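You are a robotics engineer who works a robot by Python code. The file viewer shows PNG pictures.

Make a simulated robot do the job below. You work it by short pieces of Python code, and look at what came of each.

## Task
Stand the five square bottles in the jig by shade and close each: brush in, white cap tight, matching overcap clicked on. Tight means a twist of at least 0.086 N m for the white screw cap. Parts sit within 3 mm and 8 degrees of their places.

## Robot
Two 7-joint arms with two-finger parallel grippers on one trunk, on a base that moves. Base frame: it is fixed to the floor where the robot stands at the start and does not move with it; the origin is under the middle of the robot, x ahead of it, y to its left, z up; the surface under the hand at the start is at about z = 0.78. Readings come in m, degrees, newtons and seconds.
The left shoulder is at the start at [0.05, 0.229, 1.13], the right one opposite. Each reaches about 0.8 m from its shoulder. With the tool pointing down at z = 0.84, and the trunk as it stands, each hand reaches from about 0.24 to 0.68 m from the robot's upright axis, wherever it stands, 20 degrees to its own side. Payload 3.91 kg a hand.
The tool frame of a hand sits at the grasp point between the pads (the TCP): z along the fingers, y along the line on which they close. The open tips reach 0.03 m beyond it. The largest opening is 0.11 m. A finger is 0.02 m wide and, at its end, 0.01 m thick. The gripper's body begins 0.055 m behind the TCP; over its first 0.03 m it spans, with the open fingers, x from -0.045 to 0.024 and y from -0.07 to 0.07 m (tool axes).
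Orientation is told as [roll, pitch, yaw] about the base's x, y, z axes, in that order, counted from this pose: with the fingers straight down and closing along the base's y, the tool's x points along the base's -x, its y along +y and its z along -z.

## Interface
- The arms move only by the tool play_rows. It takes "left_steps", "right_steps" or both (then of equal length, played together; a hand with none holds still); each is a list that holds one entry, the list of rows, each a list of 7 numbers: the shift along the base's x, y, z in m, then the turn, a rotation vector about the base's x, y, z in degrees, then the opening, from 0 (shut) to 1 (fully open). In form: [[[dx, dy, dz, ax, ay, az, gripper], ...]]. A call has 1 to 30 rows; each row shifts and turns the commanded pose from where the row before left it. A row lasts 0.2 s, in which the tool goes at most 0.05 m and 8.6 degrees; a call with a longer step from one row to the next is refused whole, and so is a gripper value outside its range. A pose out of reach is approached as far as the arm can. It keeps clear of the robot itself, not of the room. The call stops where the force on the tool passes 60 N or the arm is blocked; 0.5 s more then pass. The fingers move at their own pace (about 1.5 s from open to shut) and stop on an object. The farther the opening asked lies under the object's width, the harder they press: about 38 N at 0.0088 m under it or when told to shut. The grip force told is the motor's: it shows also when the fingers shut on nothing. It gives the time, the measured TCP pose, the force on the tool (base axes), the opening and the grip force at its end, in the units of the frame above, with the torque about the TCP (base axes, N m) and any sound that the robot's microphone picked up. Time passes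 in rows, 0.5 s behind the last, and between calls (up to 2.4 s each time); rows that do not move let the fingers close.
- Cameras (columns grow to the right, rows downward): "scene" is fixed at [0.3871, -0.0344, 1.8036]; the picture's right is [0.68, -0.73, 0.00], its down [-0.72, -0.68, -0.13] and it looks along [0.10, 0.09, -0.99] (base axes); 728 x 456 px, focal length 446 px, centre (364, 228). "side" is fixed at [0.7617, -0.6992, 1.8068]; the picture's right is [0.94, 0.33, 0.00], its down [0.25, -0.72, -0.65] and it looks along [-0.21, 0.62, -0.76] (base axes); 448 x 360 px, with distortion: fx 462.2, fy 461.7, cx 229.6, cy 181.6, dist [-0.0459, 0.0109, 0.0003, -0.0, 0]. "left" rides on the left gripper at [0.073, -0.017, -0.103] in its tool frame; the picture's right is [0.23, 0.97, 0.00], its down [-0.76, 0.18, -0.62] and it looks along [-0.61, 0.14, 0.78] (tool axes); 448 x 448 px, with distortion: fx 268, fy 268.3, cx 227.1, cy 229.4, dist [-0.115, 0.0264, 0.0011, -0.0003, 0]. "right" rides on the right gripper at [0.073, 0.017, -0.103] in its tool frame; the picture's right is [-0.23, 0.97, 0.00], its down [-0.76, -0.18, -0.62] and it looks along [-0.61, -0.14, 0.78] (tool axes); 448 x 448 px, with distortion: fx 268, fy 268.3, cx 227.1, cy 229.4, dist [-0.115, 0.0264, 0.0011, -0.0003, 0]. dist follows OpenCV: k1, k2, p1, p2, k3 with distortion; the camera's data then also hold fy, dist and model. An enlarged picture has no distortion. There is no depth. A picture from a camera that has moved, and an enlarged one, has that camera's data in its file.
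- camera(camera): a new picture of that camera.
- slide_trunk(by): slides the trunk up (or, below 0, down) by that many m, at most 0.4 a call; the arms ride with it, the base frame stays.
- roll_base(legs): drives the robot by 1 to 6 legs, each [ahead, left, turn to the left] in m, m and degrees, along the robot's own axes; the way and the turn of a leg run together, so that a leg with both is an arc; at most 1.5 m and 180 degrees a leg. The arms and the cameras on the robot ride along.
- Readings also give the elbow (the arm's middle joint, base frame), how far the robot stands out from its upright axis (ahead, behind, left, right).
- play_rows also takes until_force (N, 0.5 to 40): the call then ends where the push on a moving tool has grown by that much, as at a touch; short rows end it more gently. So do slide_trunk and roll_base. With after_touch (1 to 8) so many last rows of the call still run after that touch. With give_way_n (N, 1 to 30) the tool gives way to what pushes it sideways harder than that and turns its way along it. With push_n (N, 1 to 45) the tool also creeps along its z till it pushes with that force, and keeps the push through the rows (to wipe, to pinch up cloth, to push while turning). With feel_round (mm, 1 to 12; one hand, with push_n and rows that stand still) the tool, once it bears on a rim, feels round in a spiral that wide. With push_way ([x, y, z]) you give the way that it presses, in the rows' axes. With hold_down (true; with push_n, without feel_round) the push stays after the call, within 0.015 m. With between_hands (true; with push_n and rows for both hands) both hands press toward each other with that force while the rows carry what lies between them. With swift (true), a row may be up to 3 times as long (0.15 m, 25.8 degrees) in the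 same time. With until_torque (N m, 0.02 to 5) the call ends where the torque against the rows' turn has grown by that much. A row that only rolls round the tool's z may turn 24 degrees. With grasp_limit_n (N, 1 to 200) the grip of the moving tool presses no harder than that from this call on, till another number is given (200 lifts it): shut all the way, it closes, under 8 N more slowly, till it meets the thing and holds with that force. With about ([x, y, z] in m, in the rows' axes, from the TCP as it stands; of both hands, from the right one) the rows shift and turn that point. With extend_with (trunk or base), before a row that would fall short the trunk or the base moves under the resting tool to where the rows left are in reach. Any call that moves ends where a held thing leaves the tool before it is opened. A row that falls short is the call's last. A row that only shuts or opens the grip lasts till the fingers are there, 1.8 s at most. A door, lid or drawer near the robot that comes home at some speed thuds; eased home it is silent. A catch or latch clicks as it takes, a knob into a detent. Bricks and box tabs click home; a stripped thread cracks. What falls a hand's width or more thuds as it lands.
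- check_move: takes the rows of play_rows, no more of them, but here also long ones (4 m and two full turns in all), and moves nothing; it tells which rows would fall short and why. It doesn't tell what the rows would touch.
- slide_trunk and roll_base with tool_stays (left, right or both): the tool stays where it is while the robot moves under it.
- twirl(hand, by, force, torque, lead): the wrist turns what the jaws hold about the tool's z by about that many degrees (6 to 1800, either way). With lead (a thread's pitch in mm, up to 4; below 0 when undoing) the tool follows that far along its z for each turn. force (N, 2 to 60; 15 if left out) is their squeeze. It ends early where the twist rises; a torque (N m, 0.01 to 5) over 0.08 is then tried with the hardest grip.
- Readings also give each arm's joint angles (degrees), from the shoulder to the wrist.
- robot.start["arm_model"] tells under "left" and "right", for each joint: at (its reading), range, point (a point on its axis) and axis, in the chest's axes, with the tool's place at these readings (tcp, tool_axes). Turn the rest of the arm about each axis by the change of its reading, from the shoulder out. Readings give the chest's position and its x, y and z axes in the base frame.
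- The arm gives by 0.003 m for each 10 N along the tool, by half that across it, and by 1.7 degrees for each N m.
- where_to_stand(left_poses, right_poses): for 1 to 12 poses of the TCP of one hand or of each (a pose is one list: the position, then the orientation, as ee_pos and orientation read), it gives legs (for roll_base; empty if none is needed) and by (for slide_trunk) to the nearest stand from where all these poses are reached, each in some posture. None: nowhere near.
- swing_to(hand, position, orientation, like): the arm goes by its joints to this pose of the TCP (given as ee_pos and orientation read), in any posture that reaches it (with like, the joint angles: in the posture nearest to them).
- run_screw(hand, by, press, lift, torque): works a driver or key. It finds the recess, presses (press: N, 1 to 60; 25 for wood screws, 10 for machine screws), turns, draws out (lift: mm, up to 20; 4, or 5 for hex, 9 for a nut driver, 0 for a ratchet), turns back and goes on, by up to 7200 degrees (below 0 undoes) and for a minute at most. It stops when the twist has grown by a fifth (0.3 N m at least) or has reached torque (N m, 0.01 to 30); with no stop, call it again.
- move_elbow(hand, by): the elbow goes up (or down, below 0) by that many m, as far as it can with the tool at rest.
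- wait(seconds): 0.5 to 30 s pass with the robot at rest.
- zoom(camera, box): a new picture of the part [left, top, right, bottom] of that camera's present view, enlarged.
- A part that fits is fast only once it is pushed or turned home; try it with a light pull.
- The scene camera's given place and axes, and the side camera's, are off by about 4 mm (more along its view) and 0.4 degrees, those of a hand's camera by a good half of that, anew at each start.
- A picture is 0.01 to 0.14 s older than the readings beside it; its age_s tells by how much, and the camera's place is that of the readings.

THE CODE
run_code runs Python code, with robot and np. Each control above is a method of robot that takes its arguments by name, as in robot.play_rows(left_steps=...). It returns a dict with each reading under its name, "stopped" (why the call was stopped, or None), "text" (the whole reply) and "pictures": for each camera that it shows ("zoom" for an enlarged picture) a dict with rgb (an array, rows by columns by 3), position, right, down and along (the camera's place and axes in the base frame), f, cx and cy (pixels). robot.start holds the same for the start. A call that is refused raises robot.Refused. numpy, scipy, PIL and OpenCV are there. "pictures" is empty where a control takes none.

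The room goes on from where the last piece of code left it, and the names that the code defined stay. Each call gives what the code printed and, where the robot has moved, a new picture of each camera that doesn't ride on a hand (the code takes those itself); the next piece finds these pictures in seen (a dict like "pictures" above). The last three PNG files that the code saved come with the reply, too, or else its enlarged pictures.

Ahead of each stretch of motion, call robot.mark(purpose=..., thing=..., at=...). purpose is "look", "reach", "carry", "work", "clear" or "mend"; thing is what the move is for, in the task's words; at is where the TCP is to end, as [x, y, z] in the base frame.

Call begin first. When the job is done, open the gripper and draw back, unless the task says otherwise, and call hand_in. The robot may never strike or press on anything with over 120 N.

Request:
begin()

```text
The code runs in /workdir/runs/start0.
time: 0.0
left_ee_pos: [0.5027, 0.2803, 1.0993]
left_orientation: [-0.1, 0.0, -0.1]
left_wrist_force: [0.1, -0.3, 0.5]
left_moment: [-0.01, 0.03, 0.0]
left_gripper_width: 0.11
left_gripper_force: 0.0
left_joint angles: [102.9, 46.6, -80.0, 83.4, -82.9, 110.2, -141.1]
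left_elbow: [0.2694, 0.4407, 1.1858]
right_ee_pos: [0.4109, -0.0677, 1.11]
right_orientation: [-0.1, 0.0, 0.0]
right_wrist_force: [-0.1, -0.7, 0.8]
right_moment: [-0.01, -0.01, -0.01]
right_gripper_width: 0.1101
right_gripper_force: 0.1
right_joint angles: [97.2, 22.8, -67.4, 98.1, -79.0, 113.9, -101.0]
right_elbow: [0.3385, -0.3299, 1.1746]
trunk travel left (down, up): [-0.35, 0.153]
robot x, y, heading: [-0.0038, -0.0012, 0.0]
stands out: [0.55, 0.295, 0.507, 0.398]
chest position: [0.0007, -0.0006, 1.1303]
chest axes: [[1.0, 0.0, 0.0], [0.0, 1.0, 0.0], [0.0, 0.0, 1.0]]
at 0 s; pictures: scene, side
```

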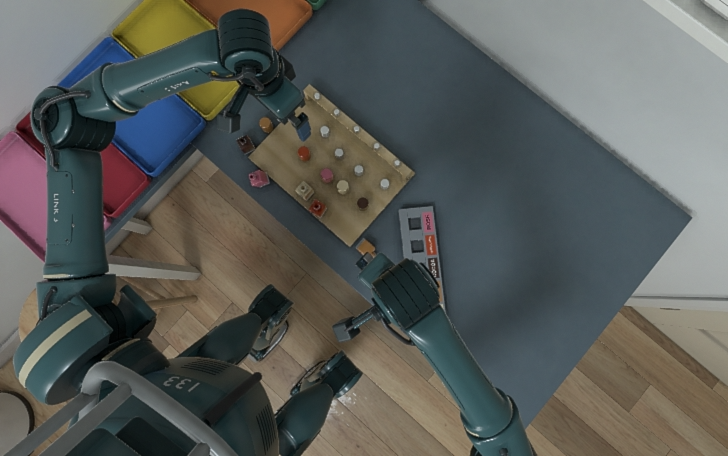

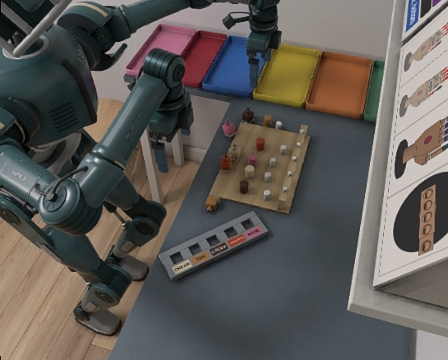

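```python
from PIL import Image
import cv2, json
print(robot.start.keys())
print(robot.start['arm_model'])
def save(p,name): Image.fromarray(p['rgb']).save(name)
z=robot.zoom(camera='scene',box=[220,70,430,280]); print(z['text']); p=z['pictures']['zoom']; print({k:v for k,v in p.items() if k!='rgb'}, p['rgb'].shape); save(p,'a.png')
z=robot.zoom(camera='side',box=[195,95,325,225]); p=z['pictures']['zoom']; save(p,'b.png')
z=robot.zoom(camera='side',box=[150,180,290,290]); p=z['pictures']['zoom']; save(p,'c.png')
```

```text
dict_keys(['stopped', 'text', 'time', 'left_ee_pos', 'left_orientation', 'left_wrist_force', 'left_moment', 'left_gripper_width', 'left_gripper_force', 'left_joint angles', 'left_elbow', 'right_ee_pos', 'right_orientation', 'right_wrist_force', 'right_moment', 'right_gripper_width', 'right_gripper_force', 'right_joint angles', 'right_elbow', 'trunk travel left (down, up)', 'robot x, y, heading', 'stands out', 'chest position', 'chest axes', 'pictures', 'arm_model'])
{'left': {'at': [102.91, 46.61, -79.98, 83.44, -82.94, 110.17, -141.08], 'range': [[-66.0, 170.0], [-23.0, 147.0], [-147.0, 147.0], [2.0, 144.0], [-164.0, 164.0], [-115.0, 115.0], [-172.0, 172.0]], 'point': [[0.05, 0.1646, 0.0], [0.05, 0.229, 0.0], [0.1123, 0.2966, 0.0143], [0.2708, 0.4407, 0.0542], [0.3527, 0.4002, 0.0896], [0.5018, 0.28, 0.1599], [0.5018, 0.28, 0.1049]], 'axis': [[0.0, -1.0, 0.0], [-0.2234, 0.0, 0.9747], [-0.6696, -0.7267, -0.1534], [0.3432, -0.1195, -0.9316], [-0.7309, 0.589, -0.3448], [0.6276, 0.7785, -0.0006], [0.0003, 0.0005, 1.0]], 'slides': [False, False, False, False, False, False, False], 'tcp': [0.5018, 0.2799, -0.0301], 'tool_axes': [[-1.0, -0.0007, 0.0003], [-0.0007, 1.0, -0.0005], [-0.0003, -0.0005, -1.0]]}, 'right': {'at': [97.24, 22.76, -67.4, 98.08, -78.96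, 113.94, -100.99], 'range': [[-66.0, 170.0], [-23.0, 147.0], [-147.0, 147.0], [2.0, 144.0], [-164.0, 164.0], [-115.0, 115.0], [-172.0, 172.0]], 'point': [[0.05, -0.1646, 0.0], [0.05, -0.229, 0.0], [0.1351, -0.265, 0.0108], [0.3397, -0.3319, 0.0446], [0.3754, -0.251, 0.087], [0.4109, -0.068, 0.1698], [0.4109, -0.068, 0.1148]], 'axis': [[0.0, -1.0, 0.0], [0.1261, 0.0, -0.992], [0.9148, -0.3868, 0.1163], [-0.2639, -0.3544, 0.8971], [0.1742, 0.8972, 0.4057], [-0.9817, 0.1906, 0.0], [0.0, -0.0001, -1.0]], 'slides': [False, False, False, False, False, False, False], 'tcp': [0.4109, -0.068, -0.0202], 'tool_axes': [[-1.0, 0.0, 0.0], [0.0, 1.0, -0.0001], [0.0, -0.0001, -1.0]]}}
2.17 times; it has an f, cx and cy of its own
{'position': array([ 0.3871, -0.0344,  1.8036]), 'right': array([ 0.6842, -0.7293,  0.    ]), 'down': array([-0.7226, -0.6779, -0.1349]), 'along': array([ 0.0984,  0.0923, -0.9909]), 'f': 969.0, 'cx': 448.7, 'cy': 343.1, 'age_s': 0.099} (456, 728, 3)
at 0 s; pictures: a.png, b.png, c.png
```

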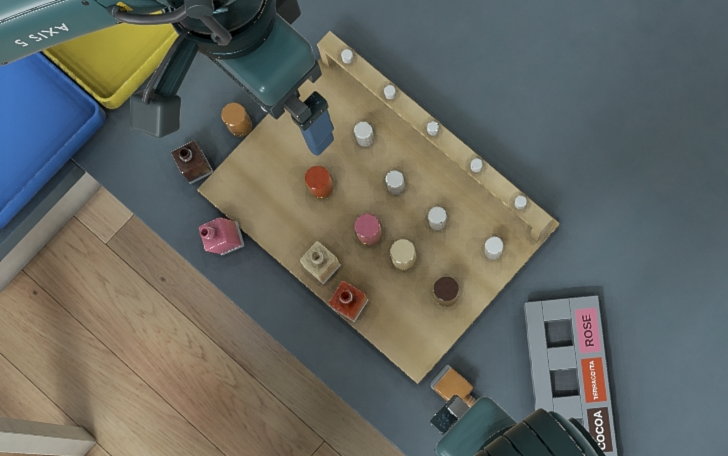

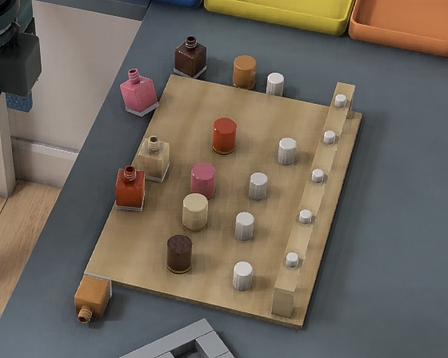

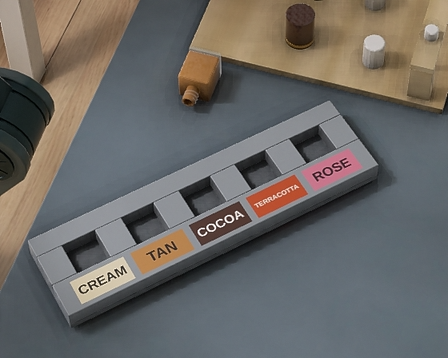

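```python
P={}
for c in ['left','right']:
    r=robot.camera(camera=c); p=r['pictures'][c]; P[c+'0']=p; print({k:v for k,v in p.items() if k!='rgb'})
    Image.fromarray(p['rgb']).resize((896,896),Image.LANCZOS).save(c+'.png')
print({k:v for k,v in robot.start['pictures']['side'].items() if k!='rgb'})
```

```text
{'position': array([0.4275, 0.2635, 1.2022]), 'right': array([-0.2289,  0.9735, -0.0029]), 'down': array([0.7611, 0.1808, 0.623 ]), 'along': array([ 0.607 ,  0.1403, -0.7822]), 'f': 268.0, 'cx': 227.1, 'cy': 229.4, 'fy': 268.3, 'dist': array([-0.115 ,  0.0264,  0.0011, -0.0003,  0.    ]), 'model': 'radial', 'age_s': 0.115}
{'position': array([ 0.3377, -0.0511,  1.2127]), 'right': array([ 0.2263,  0.974 , -0.0012]), 'down': array([ 0.7613, -0.1761,  0.6239]), 'along': array([ 0.6075, -0.1422, -0.7814]), 'f': 268.0, 'cx': 227.1, 'cy': 229.4, 'fy': 268.3, 'dist': array([-0.115 ,  0.0264,  0.0011, -0.0003,  0.    ]), 'model': 'radial', 'age_s': 0.113}
{'position': array([ 0.7617, -0.6992,  1.8068]), 'right': array([0.9442, 0.3294, 0.    ]), 'down': array([ 0.2498, -0.7161, -0.6518]), 'along': array([-0.2147,  0.6154, -0.7584]), 'f': 462.2, 'cx': 229.6, 'cy': 181.6, 'fy': 461.7, 'dist': array([-0.0459,  0.0109,  0.0003, -0.    ,  0.    ]), 'model': 'radial', 'age_s': 0.089}
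at 0 s; pictures: left.png, right.png
```

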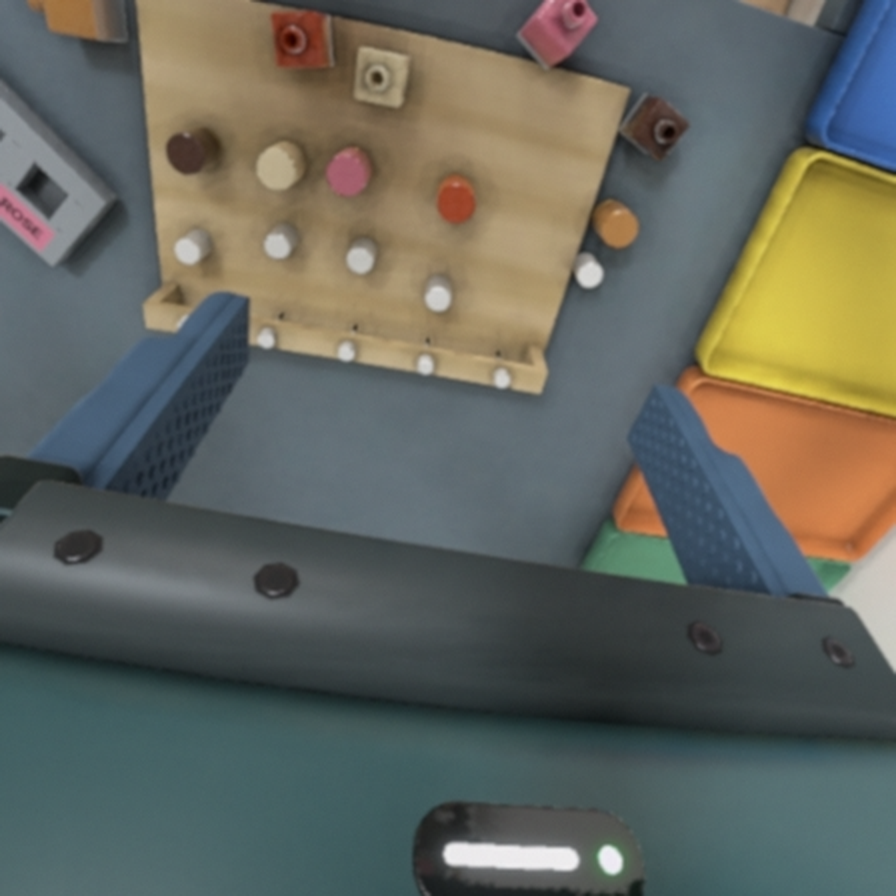

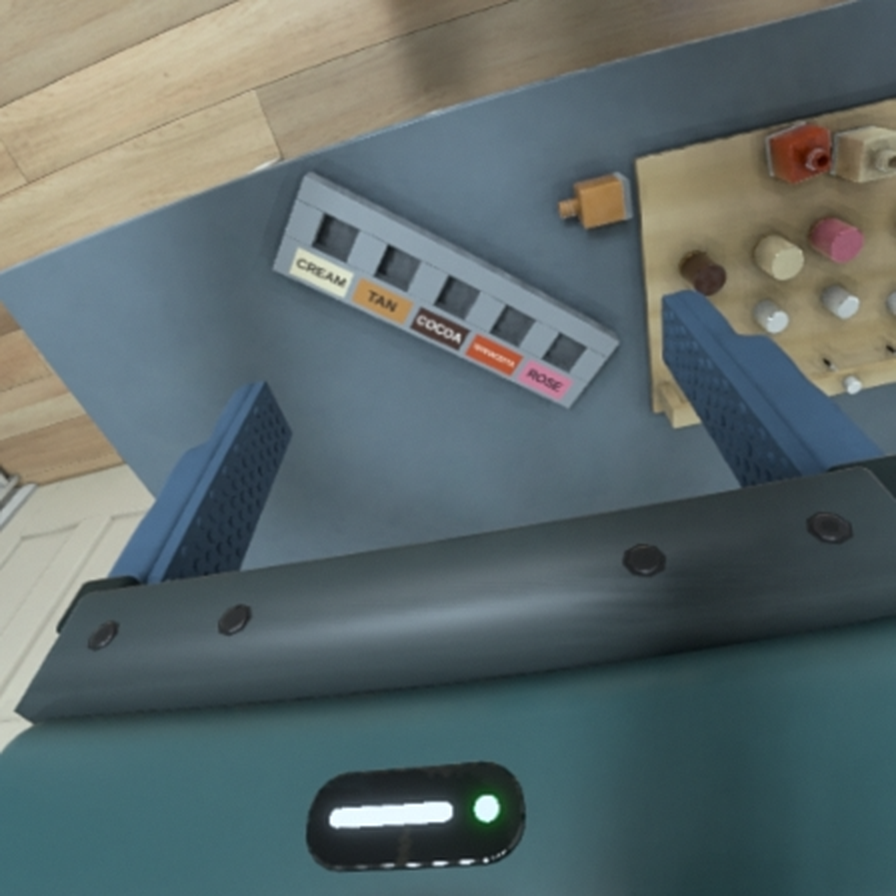

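```python
def Z(cam,box,name=None,scale=None):
    z=robot.zoom(camera=cam,box=list(box)); p=z['pictures']['zoom']
    if name:
        im=Image.fromarray(p['rgb'])
        if scale: im=im.resize((int(im.width*scale),int(im.height*scale)),Image.BICUBIC)
        im.save(name)
    return p
P['sA']=Z('side',[212,103,287,163],'a.png',2.5)
P['sB']=Z('side',[200,150,275,218],'b.png',2.5)
P['sC']=Z('side',[255,115,320,215],'c.png',2.5)
for k in ['sA','sB','sC']: print({a:v for a,v in P[k].items() if a!='rgb'})
```

```text
{'position': array([ 0.7617, -0.6992,  1.8068]), 'right': array([0.9442, 0.3294, 0.    ]), 'down': array([ 0.2498, -0.7161, -0.6518]), 'along': array([-0.2147,  0.6154, -0.7584]), 'f': 2748.5, 'cx': 105.2, 'cy': 468.9, 'age_s': 0.089}
{'position': array([ 0.7617, -0.6992,  1.8068]), 'right': array([0.9442, 0.3294, 0.    ]), 'down': array([ 0.2498, -0.7161, -0.6518]), 'along': array([-0.2147,  0.6154, -0.7584]), 'f': 2432.2, 'cx': 182.2, 'cy': 166.6, 'age_s': 0.089}
{'position': array([ 0.7617, -0.6992,  1.8068]), 'right': array([0.9442, 0.3294, 0.    ]), 'down': array([ 0.2498, -0.7161, -0.6518]), 'along': array([-0.2147,  0.6154, -0.7584]), 'f': 1650.5, 'cx': 16.7, 'cy': 238.6, 'age_s': 0.089}
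at 0 s; pictures: a.png, b.png, c.png
```

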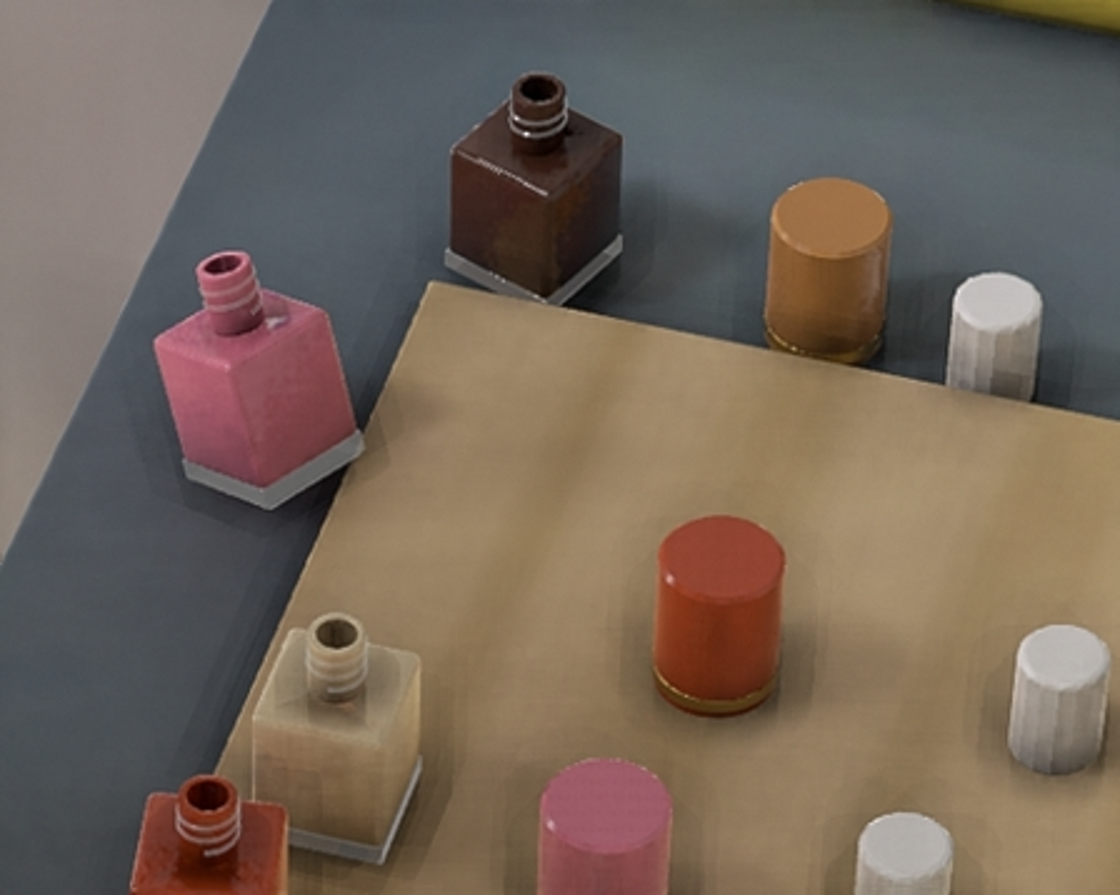

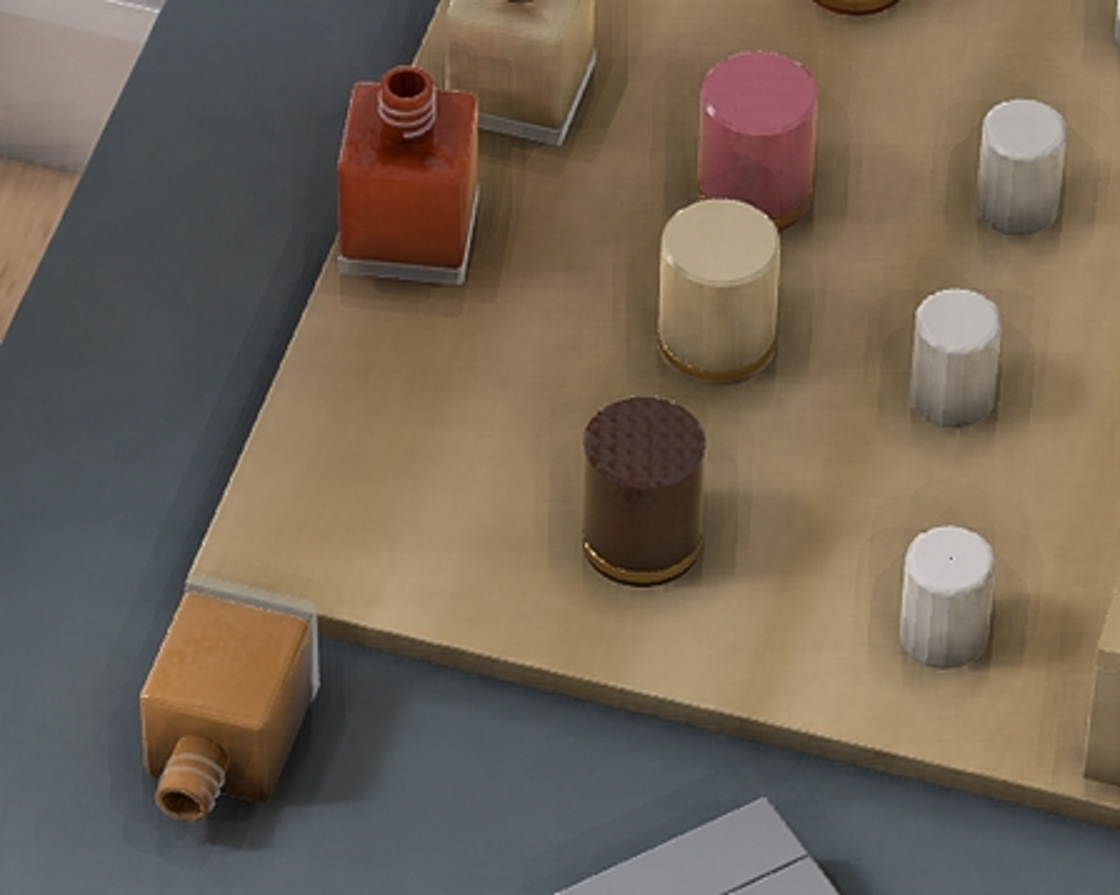

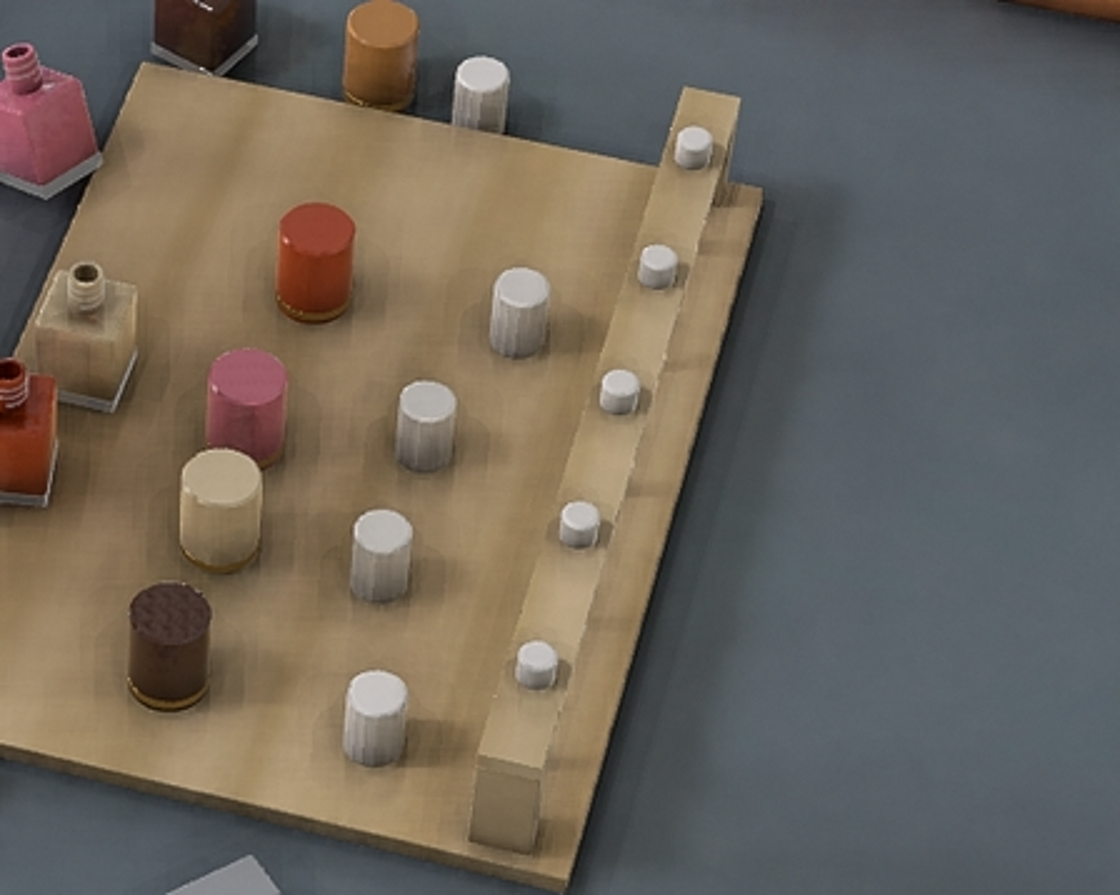

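```python
P['lA']=Z('left',[60,0,220,160],'a.png',2.5)
P['lB']=Z('left',[200,0,360,200],'b.png',2.5)
P['rA']=Z('right',[130,60,330,220],'c.png',2.5)
for k in ['lA','lB','rA']: print({a:v for a,v in P[k].items() if a!='rgb'})
```

```text
{'position': array([0.4275, 0.2635, 1.2022]), 'right': array([-0.2289,  0.9735, -0.0029]), 'down': array([0.7611, 0.1808, 0.623 ]), 'along': array([ 0.607 ,  0.1403, -0.7822]), 'f': 636.5, 'cx': 455.7, 'cy': 613.9, 'age_s': 0.115}
{'position': array([0.4275, 0.2635, 1.2022]), 'right': array([-0.2289,  0.9735, -0.0029]), 'down': array([0.7611, 0.1808, 0.623 ]), 'along': array([ 0.607 ,  0.1403, -0.7822]), 'f': 530.1, 'cx': 106.4, 'cy': 506.2, 'age_s': 0.115}
{'position': array([ 0.3377, -0.0511,  1.2127]), 'right': array([ 0.2263,  0.974 , -0.0012]), 'down': array([ 0.7613, -0.1761,  0.6239]), 'along': array([ 0.6075, -0.1422, -0.7814]), 'f': 563.0, 'cx': 217.0, 'cy': 423.7, 'age_s': 0.113}
at 0 s; pictures: a.png, b.png, c.png
```

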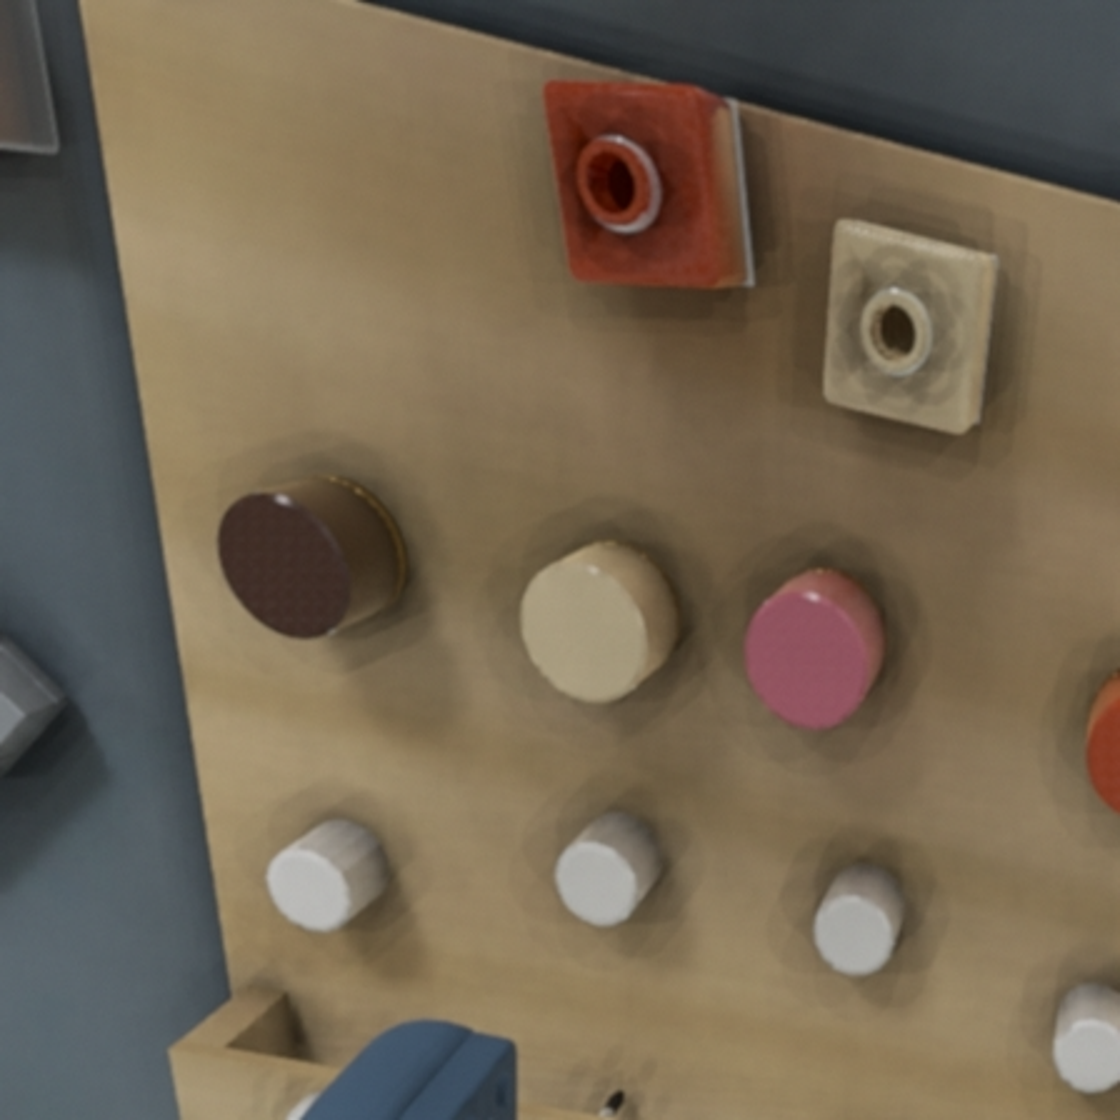

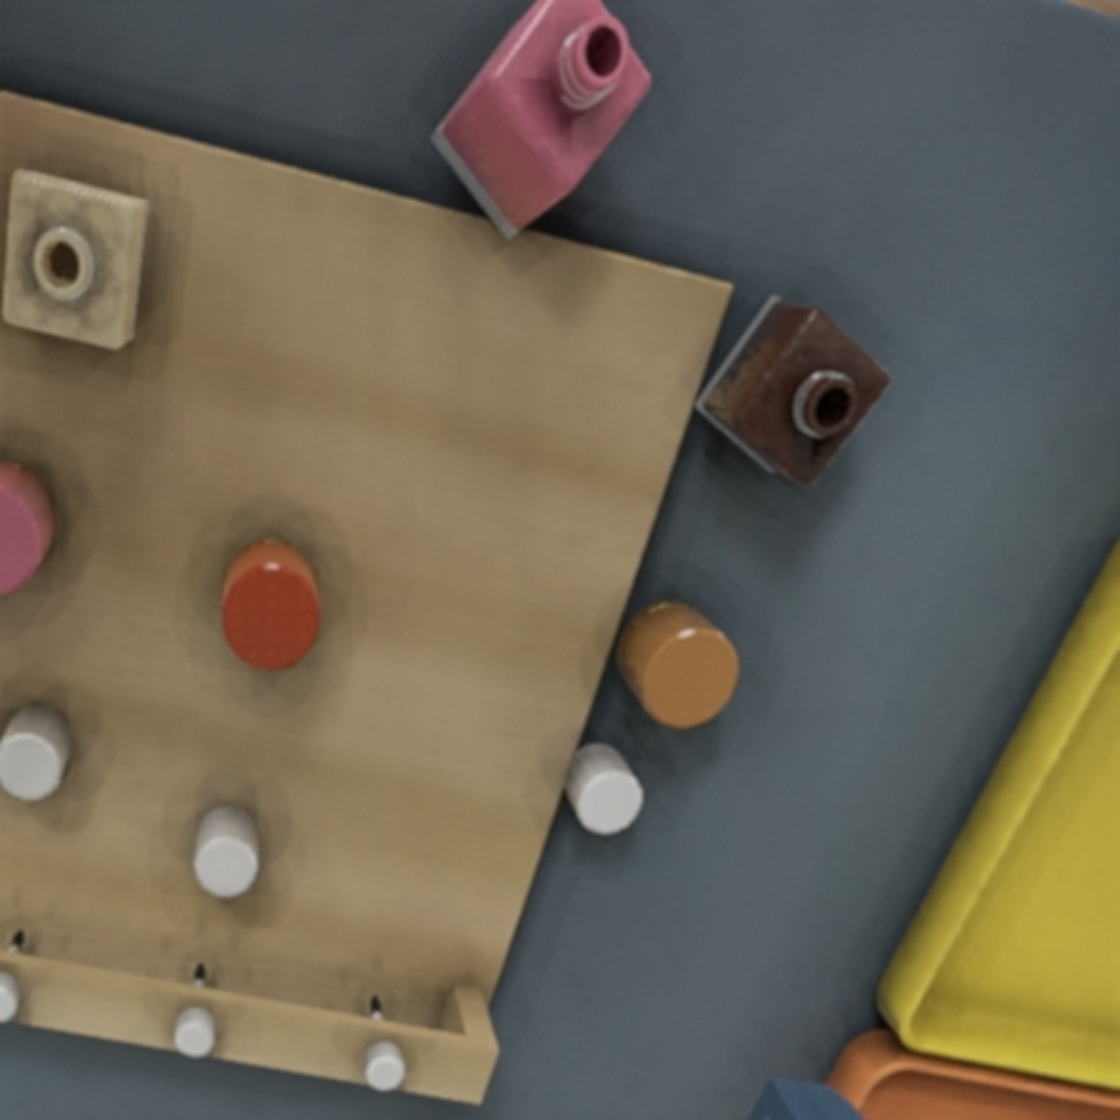

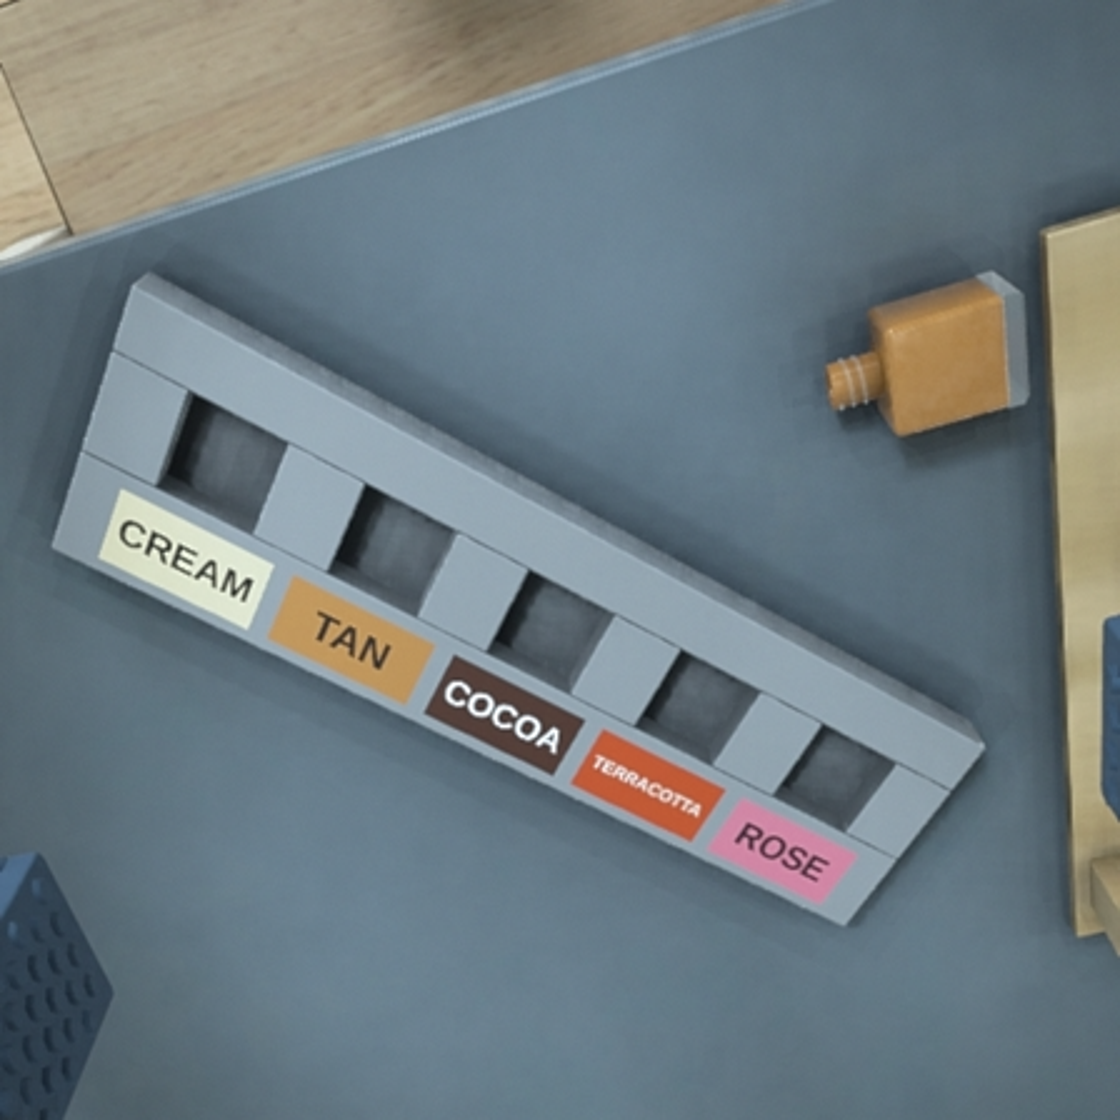

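```python
P['cA']=Z('scene',[230,112,352,190],'a.png',2)
P['cB']=Z('scene',[282,165,404,262],'b.png',2)
P['cC']=Z('scene',[298,80,420,200],'c.png',2)
for k in ['cA','cB','cC']: print({a:v for a,v in P[k].items() if a!='rgb'})
```

```text
{'position': array([ 0.3871, -0.0344,  1.8036]), 'right': array([ 0.6842, -0.7293,  0.    ]), 'down': array([-0.7226, -0.6779, -0.1349]), 'along': array([ 0.0984,  0.0923, -0.9909]), 'f': 2608.9, 'cx': 790.8, 'cy': 678.2, 'age_s': 0.099}
{'position': array([ 0.3871, -0.0344,  1.8036]), 'right': array([ 0.6842, -0.7293,  0.    ]), 'down': array([-0.7226, -0.6779, -0.1349]), 'along': array([ 0.0984,  0.0923, -0.9909]), 'f': 2097.9, 'cx': 462.7, 'cy': 296.2, 'age_s': 0.099}
{'position': array([ 0.3871, -0.0344,  1.8036]), 'right': array([ 0.6842, -0.7293,  0.    ]), 'down': array([-0.7226, -0.6779, -0.1349]), 'along': array([ 0.0984,  0.0923, -0.9909]), 'f': 1695.8, 'cx': 383.0, 'cy': 562.4, 'age_s': 0.099}
at 0 s; pictures: a.png, b.png, c.png
```

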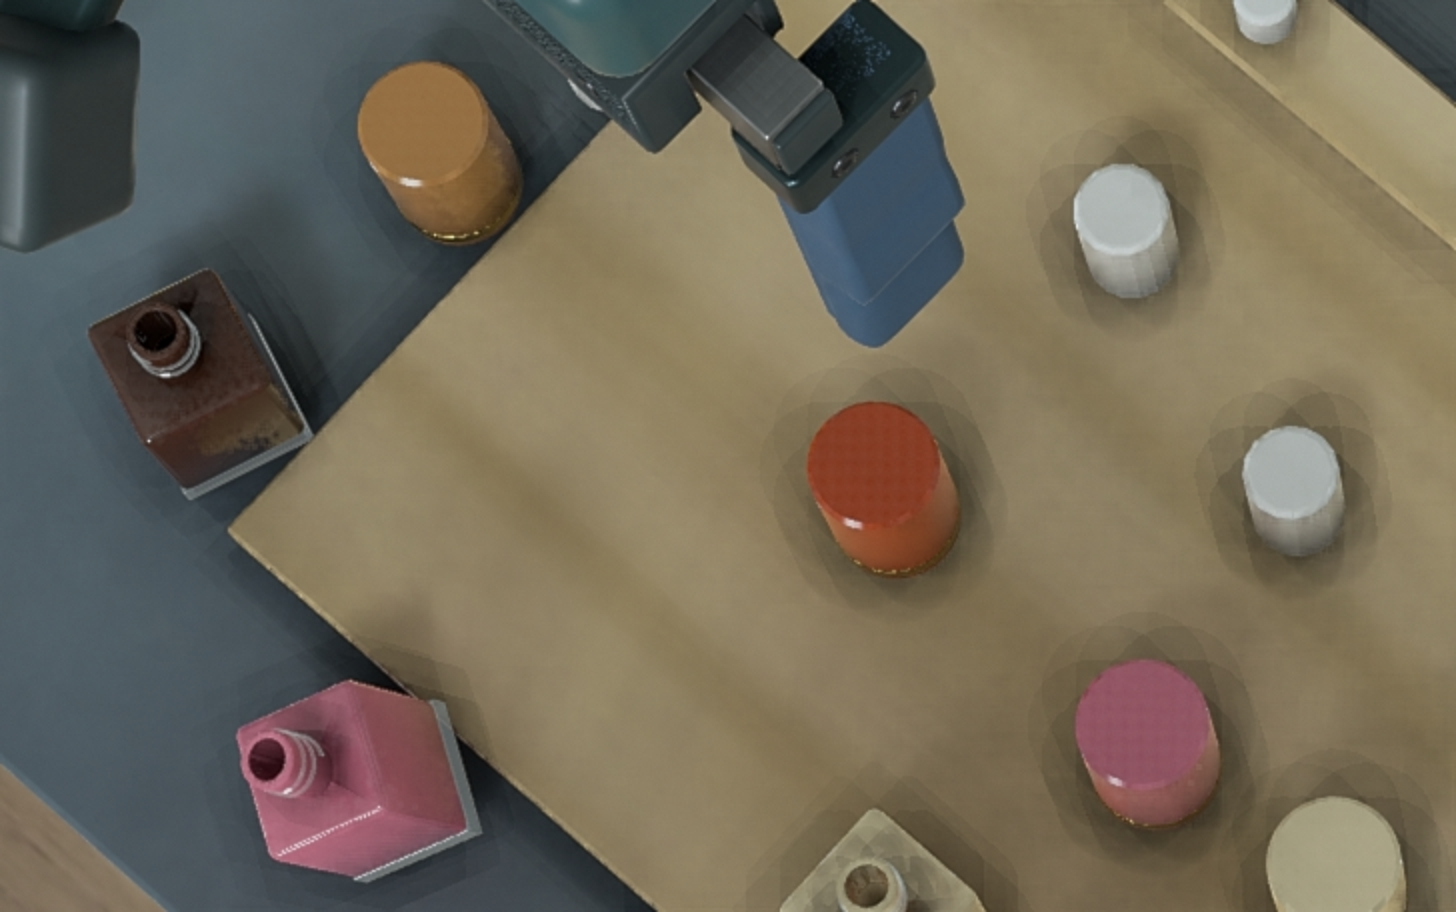

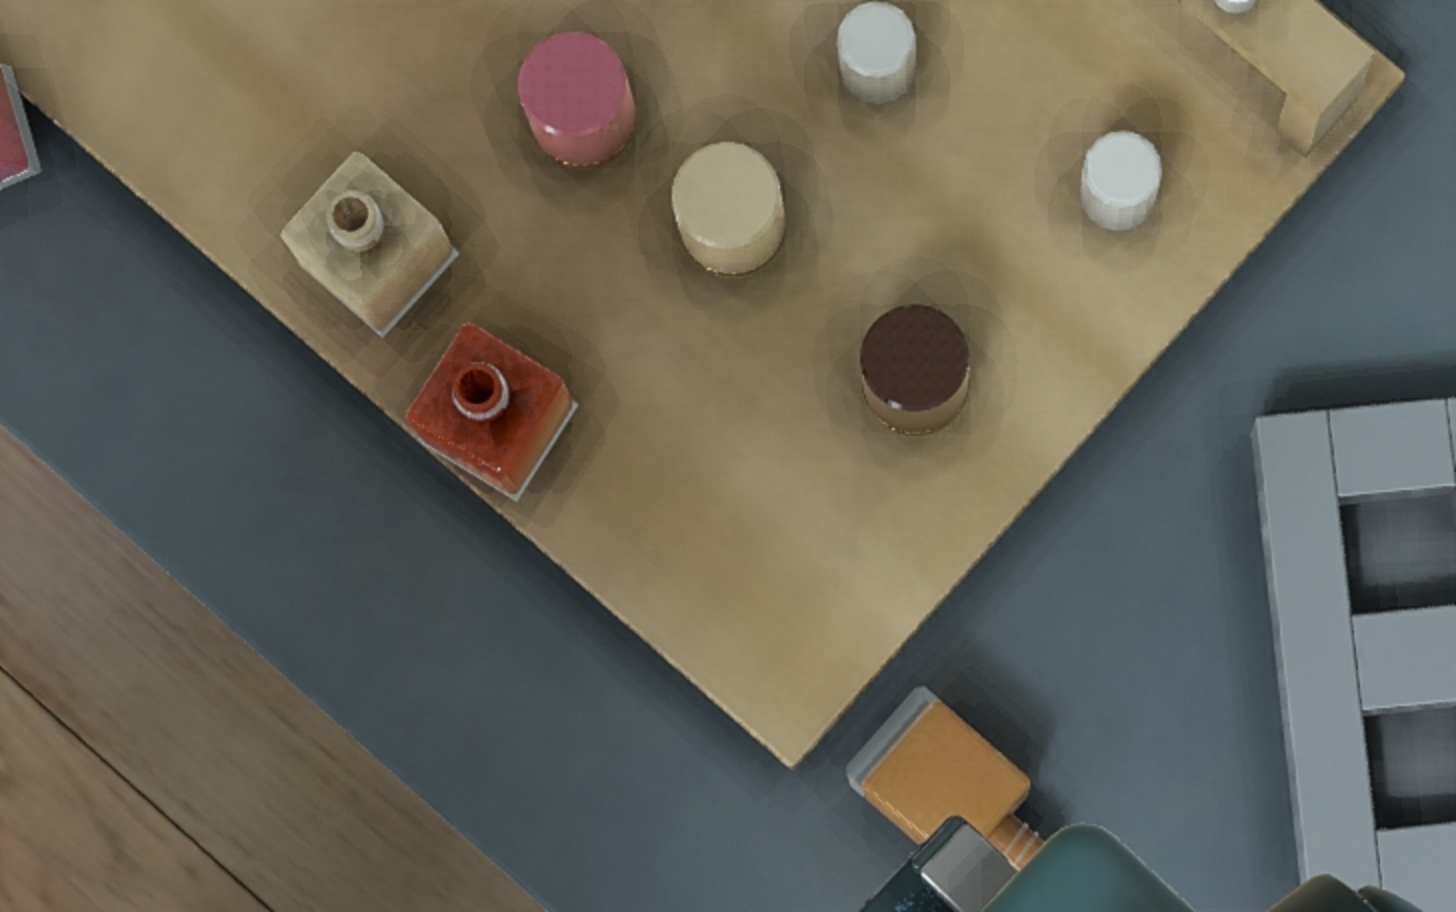

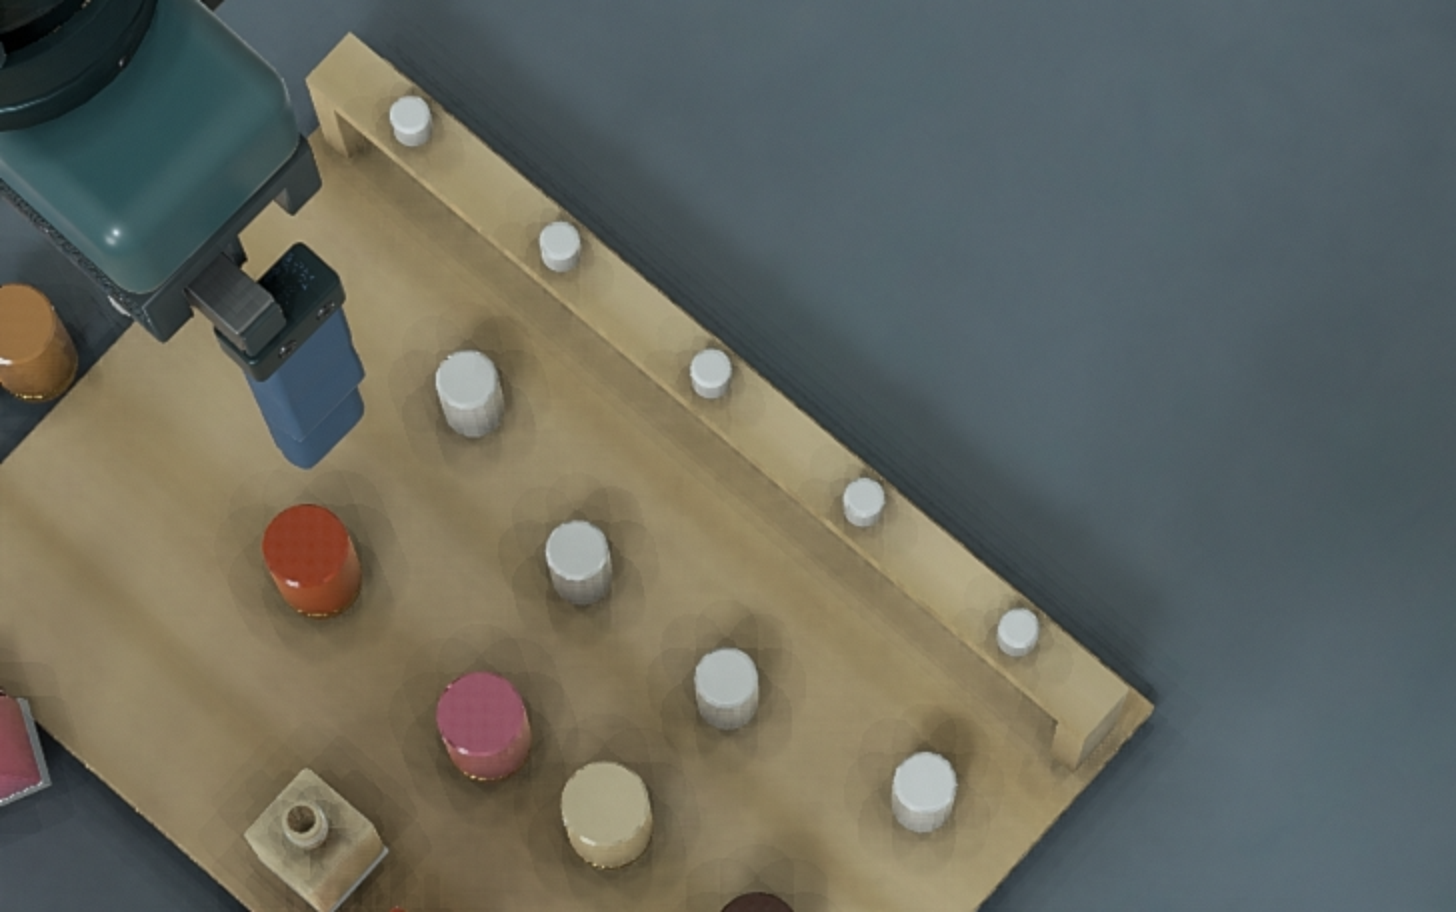

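```python
P['cD']=Z('scene',[360,200,482,290],'a.png',2)
P['sD']=Z('side',[155,200,277,290],'b.png',2.5)
P['rB']=Z('right',[340,45,448,215],'c.png',2.5)
for k in ['cD','sD','rB']: print({a:v for a,v in P[k].items() if a!='rgb'})
```

```text
{'position': array([ 0.3871, -0.0344,  1.8036]), 'right': array([ 0.6842, -0.7293,  0.    ]), 'down': array([-0.7226, -0.6779, -0.1349]), 'along': array([ 0.0984,  0.0923, -0.9909]), 'f': 2261.0, 'cx': 75.2, 'cy': 141.9, 'age_s': 0.099}
{'position': array([ 0.7617, -0.6992,  1.8068]), 'right': array([0.9442, 0.3294, 0.    ]), 'down': array([ 0.2498, -0.7161, -0.6518]), 'along': array([-0.2147,  0.6154, -0.7584]), 'f': 1692.1, 'cx': 274.0, 'cy': -53.9, 'age_s': 0.089}
{'position': array([ 0.3377, -0.0511,  1.2127]), 'right': array([ 0.2263,  0.974 , -0.0012]), 'down': array([ 0.7613, -0.1761,  0.6239]), 'along': array([ 0.6075, -0.1422, -0.7814]), 'f': 619.8, 'cx': -160.4, 'cy': 482.0, 'age_s': 0.113}
at 0 s; pictures: a.png, b.png, c.png
```

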